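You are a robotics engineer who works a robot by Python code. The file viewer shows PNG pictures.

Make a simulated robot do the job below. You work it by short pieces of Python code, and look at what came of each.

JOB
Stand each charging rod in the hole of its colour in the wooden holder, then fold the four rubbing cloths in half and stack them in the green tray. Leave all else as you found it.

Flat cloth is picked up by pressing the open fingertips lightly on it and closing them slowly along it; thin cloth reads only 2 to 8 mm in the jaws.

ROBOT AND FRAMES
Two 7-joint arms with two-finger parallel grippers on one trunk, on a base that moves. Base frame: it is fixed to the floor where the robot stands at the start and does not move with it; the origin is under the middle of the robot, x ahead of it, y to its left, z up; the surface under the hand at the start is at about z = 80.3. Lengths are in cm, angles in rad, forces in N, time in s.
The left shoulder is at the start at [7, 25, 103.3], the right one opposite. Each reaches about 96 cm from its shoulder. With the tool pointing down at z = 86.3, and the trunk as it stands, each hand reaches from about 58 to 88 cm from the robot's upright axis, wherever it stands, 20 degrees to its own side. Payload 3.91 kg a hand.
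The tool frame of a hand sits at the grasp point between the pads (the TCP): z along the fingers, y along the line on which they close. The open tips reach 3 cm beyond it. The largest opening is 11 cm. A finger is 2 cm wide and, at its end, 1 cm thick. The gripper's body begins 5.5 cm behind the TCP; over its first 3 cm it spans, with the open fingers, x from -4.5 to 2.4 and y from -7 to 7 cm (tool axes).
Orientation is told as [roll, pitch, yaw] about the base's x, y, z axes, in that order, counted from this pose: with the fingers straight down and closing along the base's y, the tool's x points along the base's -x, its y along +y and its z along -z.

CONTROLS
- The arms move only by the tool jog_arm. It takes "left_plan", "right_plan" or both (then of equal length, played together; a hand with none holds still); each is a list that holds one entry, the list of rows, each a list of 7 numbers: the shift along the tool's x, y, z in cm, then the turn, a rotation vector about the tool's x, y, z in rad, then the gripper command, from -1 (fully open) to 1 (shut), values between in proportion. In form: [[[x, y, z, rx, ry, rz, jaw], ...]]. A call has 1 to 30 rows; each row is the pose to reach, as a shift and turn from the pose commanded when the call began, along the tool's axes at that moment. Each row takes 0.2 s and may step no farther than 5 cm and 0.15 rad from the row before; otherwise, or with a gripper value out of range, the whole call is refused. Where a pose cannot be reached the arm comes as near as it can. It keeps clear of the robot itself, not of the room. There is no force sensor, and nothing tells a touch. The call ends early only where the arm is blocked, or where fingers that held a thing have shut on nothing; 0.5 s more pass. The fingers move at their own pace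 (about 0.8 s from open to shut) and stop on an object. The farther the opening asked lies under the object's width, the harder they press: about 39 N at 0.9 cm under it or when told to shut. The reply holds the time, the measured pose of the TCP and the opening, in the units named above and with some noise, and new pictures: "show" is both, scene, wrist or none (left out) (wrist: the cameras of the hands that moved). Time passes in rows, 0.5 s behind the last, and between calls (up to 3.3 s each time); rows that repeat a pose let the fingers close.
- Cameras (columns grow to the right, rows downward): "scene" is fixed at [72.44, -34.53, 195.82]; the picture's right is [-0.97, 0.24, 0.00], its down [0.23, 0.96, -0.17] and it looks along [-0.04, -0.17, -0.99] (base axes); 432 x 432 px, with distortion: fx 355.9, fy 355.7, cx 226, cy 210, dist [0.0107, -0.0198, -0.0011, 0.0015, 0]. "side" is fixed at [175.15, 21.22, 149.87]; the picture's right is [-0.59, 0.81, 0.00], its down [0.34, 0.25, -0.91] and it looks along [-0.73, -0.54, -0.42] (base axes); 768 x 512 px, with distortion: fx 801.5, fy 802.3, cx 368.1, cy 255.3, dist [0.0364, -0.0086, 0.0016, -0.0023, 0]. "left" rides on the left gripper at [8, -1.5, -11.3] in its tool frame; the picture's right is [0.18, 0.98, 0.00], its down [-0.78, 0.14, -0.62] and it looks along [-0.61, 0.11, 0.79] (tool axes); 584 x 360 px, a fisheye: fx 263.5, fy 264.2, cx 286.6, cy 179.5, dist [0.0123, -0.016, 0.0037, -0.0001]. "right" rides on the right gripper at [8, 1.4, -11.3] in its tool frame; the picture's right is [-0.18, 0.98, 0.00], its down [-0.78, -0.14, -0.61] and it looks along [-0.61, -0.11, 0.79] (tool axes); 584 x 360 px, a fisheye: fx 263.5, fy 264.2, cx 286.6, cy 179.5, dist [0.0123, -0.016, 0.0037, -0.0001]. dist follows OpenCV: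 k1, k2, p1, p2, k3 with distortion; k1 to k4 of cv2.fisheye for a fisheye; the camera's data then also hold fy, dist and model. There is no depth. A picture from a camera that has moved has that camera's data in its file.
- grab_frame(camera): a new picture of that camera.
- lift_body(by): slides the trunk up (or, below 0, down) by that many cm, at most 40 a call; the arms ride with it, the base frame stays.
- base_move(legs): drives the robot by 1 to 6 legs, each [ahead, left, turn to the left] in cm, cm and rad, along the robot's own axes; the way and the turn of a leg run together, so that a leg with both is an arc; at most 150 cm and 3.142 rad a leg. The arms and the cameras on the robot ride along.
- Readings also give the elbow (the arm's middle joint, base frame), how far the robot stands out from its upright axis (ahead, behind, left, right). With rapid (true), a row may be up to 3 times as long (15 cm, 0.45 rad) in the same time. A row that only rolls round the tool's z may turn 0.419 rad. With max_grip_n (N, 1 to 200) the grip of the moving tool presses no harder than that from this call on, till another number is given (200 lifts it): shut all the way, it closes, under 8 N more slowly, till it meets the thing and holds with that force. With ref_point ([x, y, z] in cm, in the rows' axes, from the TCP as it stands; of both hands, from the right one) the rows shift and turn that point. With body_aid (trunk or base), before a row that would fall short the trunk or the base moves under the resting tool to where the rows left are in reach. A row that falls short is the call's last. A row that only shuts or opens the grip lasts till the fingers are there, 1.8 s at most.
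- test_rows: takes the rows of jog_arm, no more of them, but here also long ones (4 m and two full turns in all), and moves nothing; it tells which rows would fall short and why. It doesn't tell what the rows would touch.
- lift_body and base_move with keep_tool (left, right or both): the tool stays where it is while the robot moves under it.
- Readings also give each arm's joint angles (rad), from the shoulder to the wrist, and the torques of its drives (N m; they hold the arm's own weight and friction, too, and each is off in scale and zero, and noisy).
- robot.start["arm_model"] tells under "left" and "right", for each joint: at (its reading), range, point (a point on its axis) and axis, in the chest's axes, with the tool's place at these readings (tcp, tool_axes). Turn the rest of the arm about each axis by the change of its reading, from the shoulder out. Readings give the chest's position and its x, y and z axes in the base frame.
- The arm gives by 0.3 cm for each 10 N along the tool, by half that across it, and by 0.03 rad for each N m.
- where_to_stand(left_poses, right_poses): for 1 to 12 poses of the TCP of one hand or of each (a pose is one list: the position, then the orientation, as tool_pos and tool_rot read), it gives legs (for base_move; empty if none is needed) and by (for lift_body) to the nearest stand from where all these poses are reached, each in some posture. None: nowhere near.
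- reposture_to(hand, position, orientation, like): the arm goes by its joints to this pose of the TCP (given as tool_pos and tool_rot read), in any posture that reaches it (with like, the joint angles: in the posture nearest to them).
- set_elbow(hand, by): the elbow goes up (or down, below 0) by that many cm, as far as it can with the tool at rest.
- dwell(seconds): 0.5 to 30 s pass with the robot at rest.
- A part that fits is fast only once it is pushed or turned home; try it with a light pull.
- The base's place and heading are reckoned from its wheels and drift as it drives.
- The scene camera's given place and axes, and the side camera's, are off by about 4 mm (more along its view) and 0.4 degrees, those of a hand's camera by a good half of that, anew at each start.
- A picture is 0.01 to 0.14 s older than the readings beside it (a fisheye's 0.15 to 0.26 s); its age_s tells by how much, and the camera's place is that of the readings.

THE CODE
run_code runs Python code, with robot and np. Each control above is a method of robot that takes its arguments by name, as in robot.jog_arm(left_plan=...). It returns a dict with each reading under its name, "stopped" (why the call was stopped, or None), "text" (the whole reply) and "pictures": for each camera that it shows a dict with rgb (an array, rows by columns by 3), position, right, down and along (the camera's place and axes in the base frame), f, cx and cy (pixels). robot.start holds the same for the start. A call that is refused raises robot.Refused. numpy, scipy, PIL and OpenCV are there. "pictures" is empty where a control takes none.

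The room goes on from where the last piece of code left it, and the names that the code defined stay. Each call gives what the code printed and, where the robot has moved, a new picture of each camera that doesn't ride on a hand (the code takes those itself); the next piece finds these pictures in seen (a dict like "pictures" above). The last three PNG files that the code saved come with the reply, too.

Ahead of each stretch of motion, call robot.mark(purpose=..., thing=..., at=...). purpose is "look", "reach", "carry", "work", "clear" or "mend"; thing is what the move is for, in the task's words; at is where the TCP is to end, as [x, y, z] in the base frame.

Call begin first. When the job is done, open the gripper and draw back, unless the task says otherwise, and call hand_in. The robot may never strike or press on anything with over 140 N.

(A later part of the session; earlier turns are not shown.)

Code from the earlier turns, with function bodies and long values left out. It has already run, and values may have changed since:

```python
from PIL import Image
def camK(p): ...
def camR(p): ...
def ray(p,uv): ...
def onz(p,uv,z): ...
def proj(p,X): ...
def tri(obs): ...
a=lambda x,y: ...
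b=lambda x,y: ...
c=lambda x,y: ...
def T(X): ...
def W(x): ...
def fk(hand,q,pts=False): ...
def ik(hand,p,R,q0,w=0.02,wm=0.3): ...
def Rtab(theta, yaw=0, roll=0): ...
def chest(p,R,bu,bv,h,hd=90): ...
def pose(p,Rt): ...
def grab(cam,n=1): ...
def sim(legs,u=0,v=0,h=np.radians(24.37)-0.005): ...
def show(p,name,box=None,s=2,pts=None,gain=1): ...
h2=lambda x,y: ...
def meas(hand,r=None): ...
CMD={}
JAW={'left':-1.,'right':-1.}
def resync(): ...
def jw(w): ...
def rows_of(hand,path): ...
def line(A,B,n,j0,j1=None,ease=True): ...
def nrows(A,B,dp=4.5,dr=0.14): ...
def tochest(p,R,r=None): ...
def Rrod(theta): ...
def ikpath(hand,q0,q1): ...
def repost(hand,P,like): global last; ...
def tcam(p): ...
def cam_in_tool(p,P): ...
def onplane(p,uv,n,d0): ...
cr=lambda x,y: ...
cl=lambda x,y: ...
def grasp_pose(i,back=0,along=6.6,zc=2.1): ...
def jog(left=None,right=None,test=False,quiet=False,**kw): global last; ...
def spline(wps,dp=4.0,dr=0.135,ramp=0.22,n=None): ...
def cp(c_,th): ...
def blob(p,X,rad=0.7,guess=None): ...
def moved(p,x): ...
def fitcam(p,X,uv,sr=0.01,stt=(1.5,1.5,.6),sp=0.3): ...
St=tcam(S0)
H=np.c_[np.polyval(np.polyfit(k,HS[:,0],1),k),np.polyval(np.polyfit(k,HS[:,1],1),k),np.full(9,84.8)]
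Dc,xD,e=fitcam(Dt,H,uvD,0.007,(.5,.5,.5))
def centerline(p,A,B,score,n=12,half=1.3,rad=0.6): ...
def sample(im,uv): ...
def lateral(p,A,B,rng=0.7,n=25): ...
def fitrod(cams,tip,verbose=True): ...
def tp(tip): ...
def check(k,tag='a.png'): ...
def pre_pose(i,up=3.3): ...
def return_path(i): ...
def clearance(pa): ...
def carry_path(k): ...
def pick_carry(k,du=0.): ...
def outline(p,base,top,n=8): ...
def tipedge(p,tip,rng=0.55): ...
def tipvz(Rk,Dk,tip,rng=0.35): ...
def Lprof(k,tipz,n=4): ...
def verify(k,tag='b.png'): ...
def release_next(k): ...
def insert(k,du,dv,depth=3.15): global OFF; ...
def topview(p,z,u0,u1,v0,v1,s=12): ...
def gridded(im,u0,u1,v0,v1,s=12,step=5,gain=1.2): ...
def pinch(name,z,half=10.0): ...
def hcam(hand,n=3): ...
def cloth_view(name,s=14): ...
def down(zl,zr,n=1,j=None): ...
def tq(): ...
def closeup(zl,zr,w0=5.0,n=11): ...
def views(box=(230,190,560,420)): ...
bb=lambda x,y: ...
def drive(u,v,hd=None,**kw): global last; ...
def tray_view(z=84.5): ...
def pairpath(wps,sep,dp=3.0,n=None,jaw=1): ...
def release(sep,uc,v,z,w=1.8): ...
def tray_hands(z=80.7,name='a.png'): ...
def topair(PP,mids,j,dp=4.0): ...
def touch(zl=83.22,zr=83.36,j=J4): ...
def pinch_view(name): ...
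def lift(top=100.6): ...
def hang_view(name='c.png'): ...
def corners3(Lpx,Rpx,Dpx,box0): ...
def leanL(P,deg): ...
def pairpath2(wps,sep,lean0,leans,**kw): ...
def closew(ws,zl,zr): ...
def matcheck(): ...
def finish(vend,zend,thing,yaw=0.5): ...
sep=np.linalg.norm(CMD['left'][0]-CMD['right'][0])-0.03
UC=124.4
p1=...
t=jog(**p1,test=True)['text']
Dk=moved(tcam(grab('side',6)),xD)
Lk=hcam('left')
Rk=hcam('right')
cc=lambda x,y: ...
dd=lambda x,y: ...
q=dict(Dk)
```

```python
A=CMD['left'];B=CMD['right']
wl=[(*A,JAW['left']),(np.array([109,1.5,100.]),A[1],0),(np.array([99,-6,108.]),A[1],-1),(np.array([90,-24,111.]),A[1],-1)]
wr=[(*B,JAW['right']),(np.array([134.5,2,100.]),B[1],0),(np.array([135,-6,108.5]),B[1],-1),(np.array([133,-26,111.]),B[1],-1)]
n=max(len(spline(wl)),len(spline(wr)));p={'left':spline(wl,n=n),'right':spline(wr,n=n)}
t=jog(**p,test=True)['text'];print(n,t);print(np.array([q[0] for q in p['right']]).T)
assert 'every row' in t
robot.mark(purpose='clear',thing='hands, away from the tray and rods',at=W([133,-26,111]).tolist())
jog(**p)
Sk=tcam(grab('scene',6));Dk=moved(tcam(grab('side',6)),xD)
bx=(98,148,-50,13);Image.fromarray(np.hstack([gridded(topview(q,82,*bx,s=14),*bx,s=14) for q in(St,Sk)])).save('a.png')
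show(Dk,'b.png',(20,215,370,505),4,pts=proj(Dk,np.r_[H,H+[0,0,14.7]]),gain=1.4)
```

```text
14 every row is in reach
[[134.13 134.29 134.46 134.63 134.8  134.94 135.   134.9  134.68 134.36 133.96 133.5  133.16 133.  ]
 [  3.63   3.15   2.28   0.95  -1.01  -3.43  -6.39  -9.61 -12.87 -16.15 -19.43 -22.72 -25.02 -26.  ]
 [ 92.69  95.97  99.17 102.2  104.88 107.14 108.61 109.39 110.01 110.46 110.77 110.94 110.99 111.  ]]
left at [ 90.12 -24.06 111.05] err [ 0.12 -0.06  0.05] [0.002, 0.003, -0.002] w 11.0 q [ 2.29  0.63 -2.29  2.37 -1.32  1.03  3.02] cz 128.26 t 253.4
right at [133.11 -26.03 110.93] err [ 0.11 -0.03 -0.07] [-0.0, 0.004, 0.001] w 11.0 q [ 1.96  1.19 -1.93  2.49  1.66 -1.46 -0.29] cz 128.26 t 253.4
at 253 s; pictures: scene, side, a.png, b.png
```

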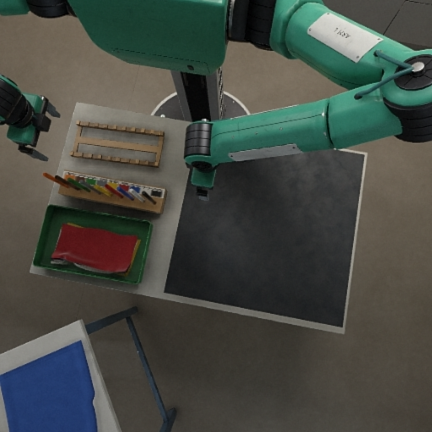

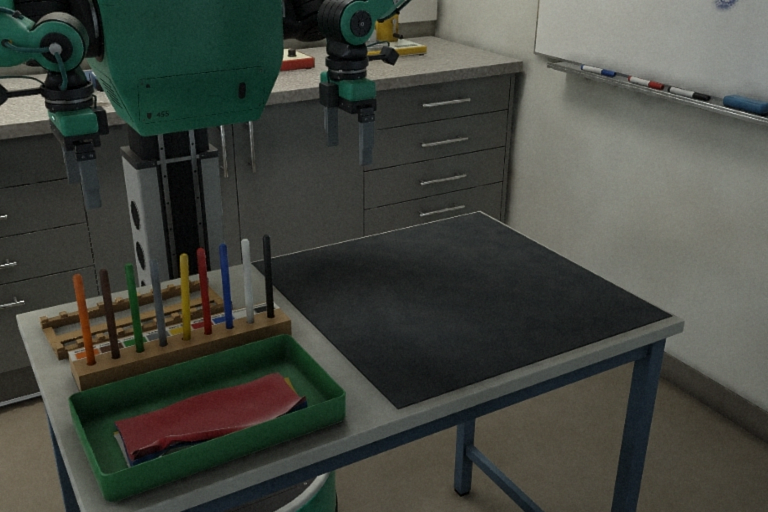

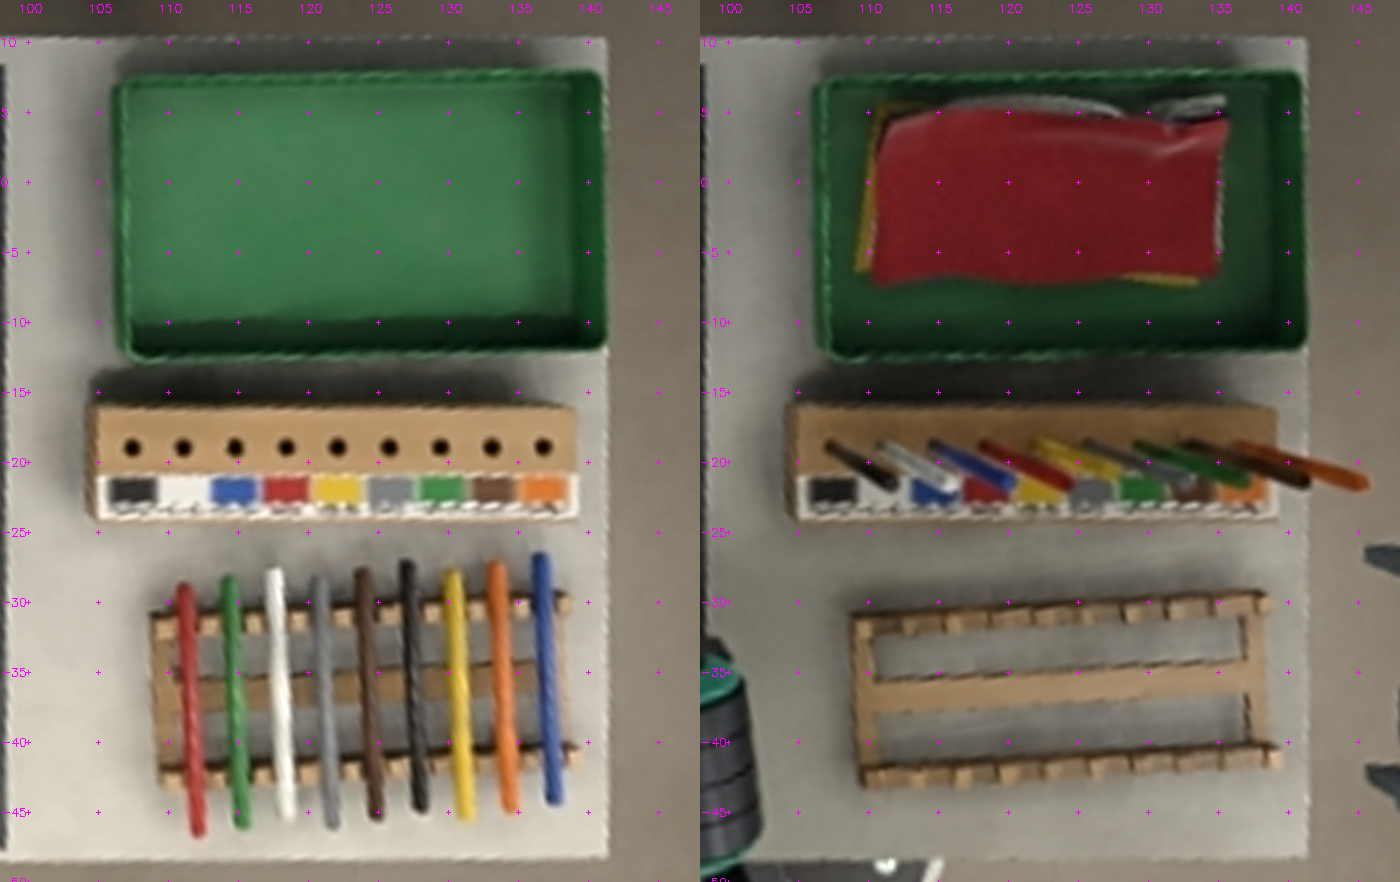

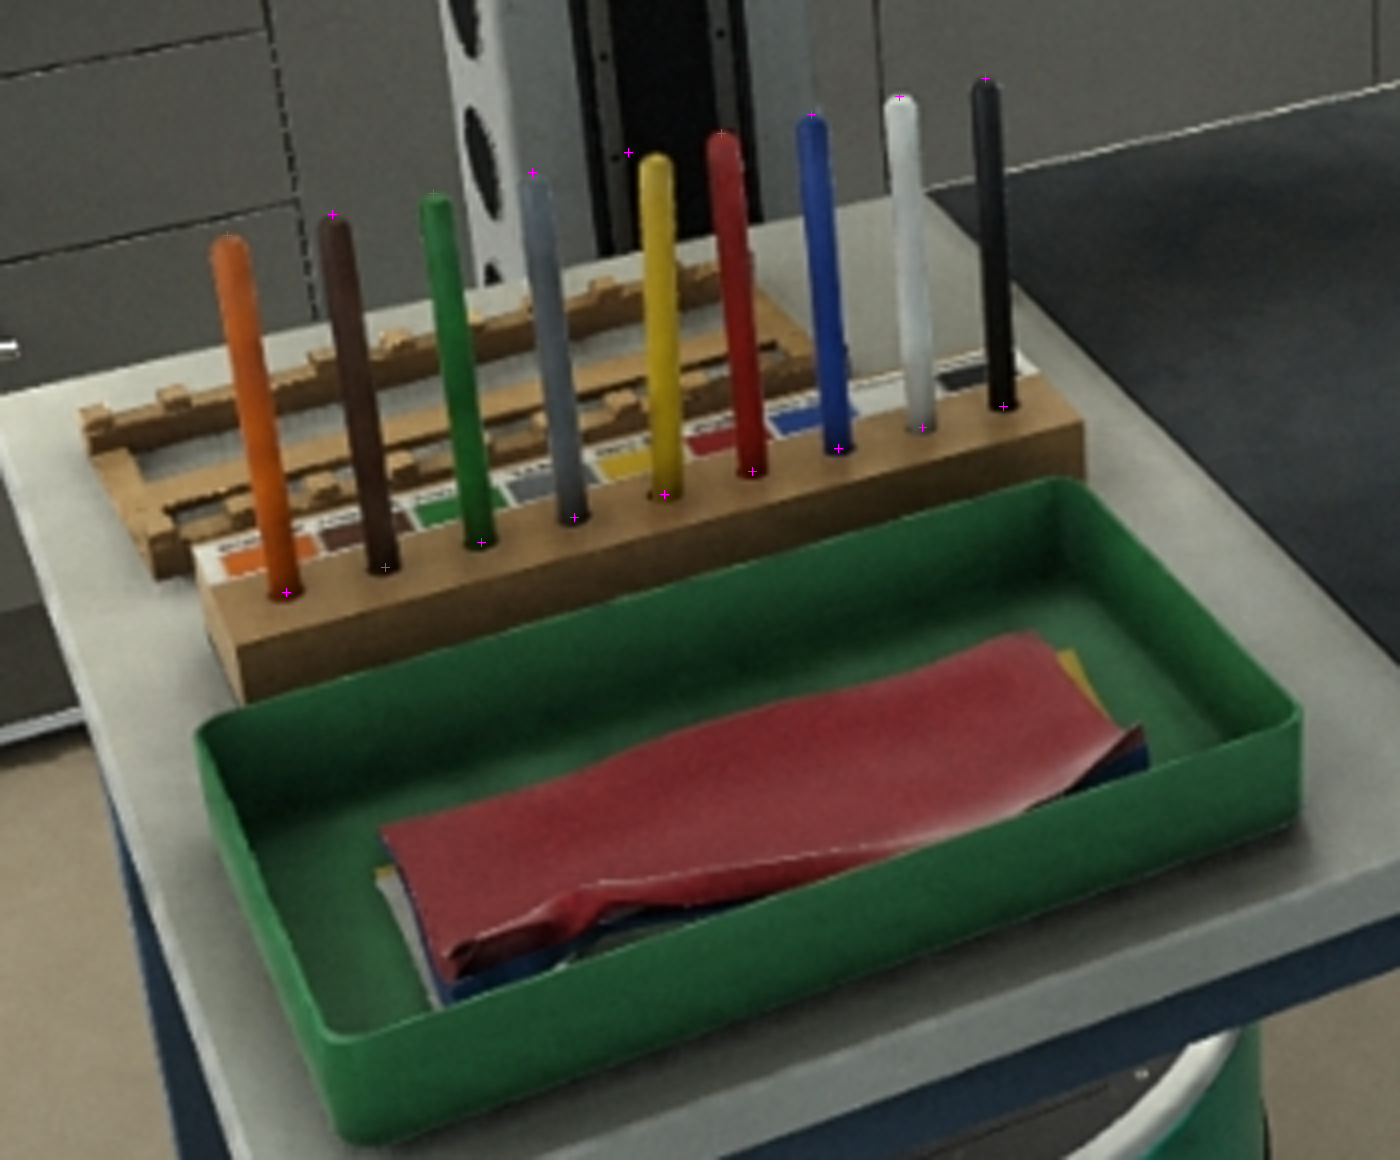

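Request:
hand_in()

```text
Handed in.
```

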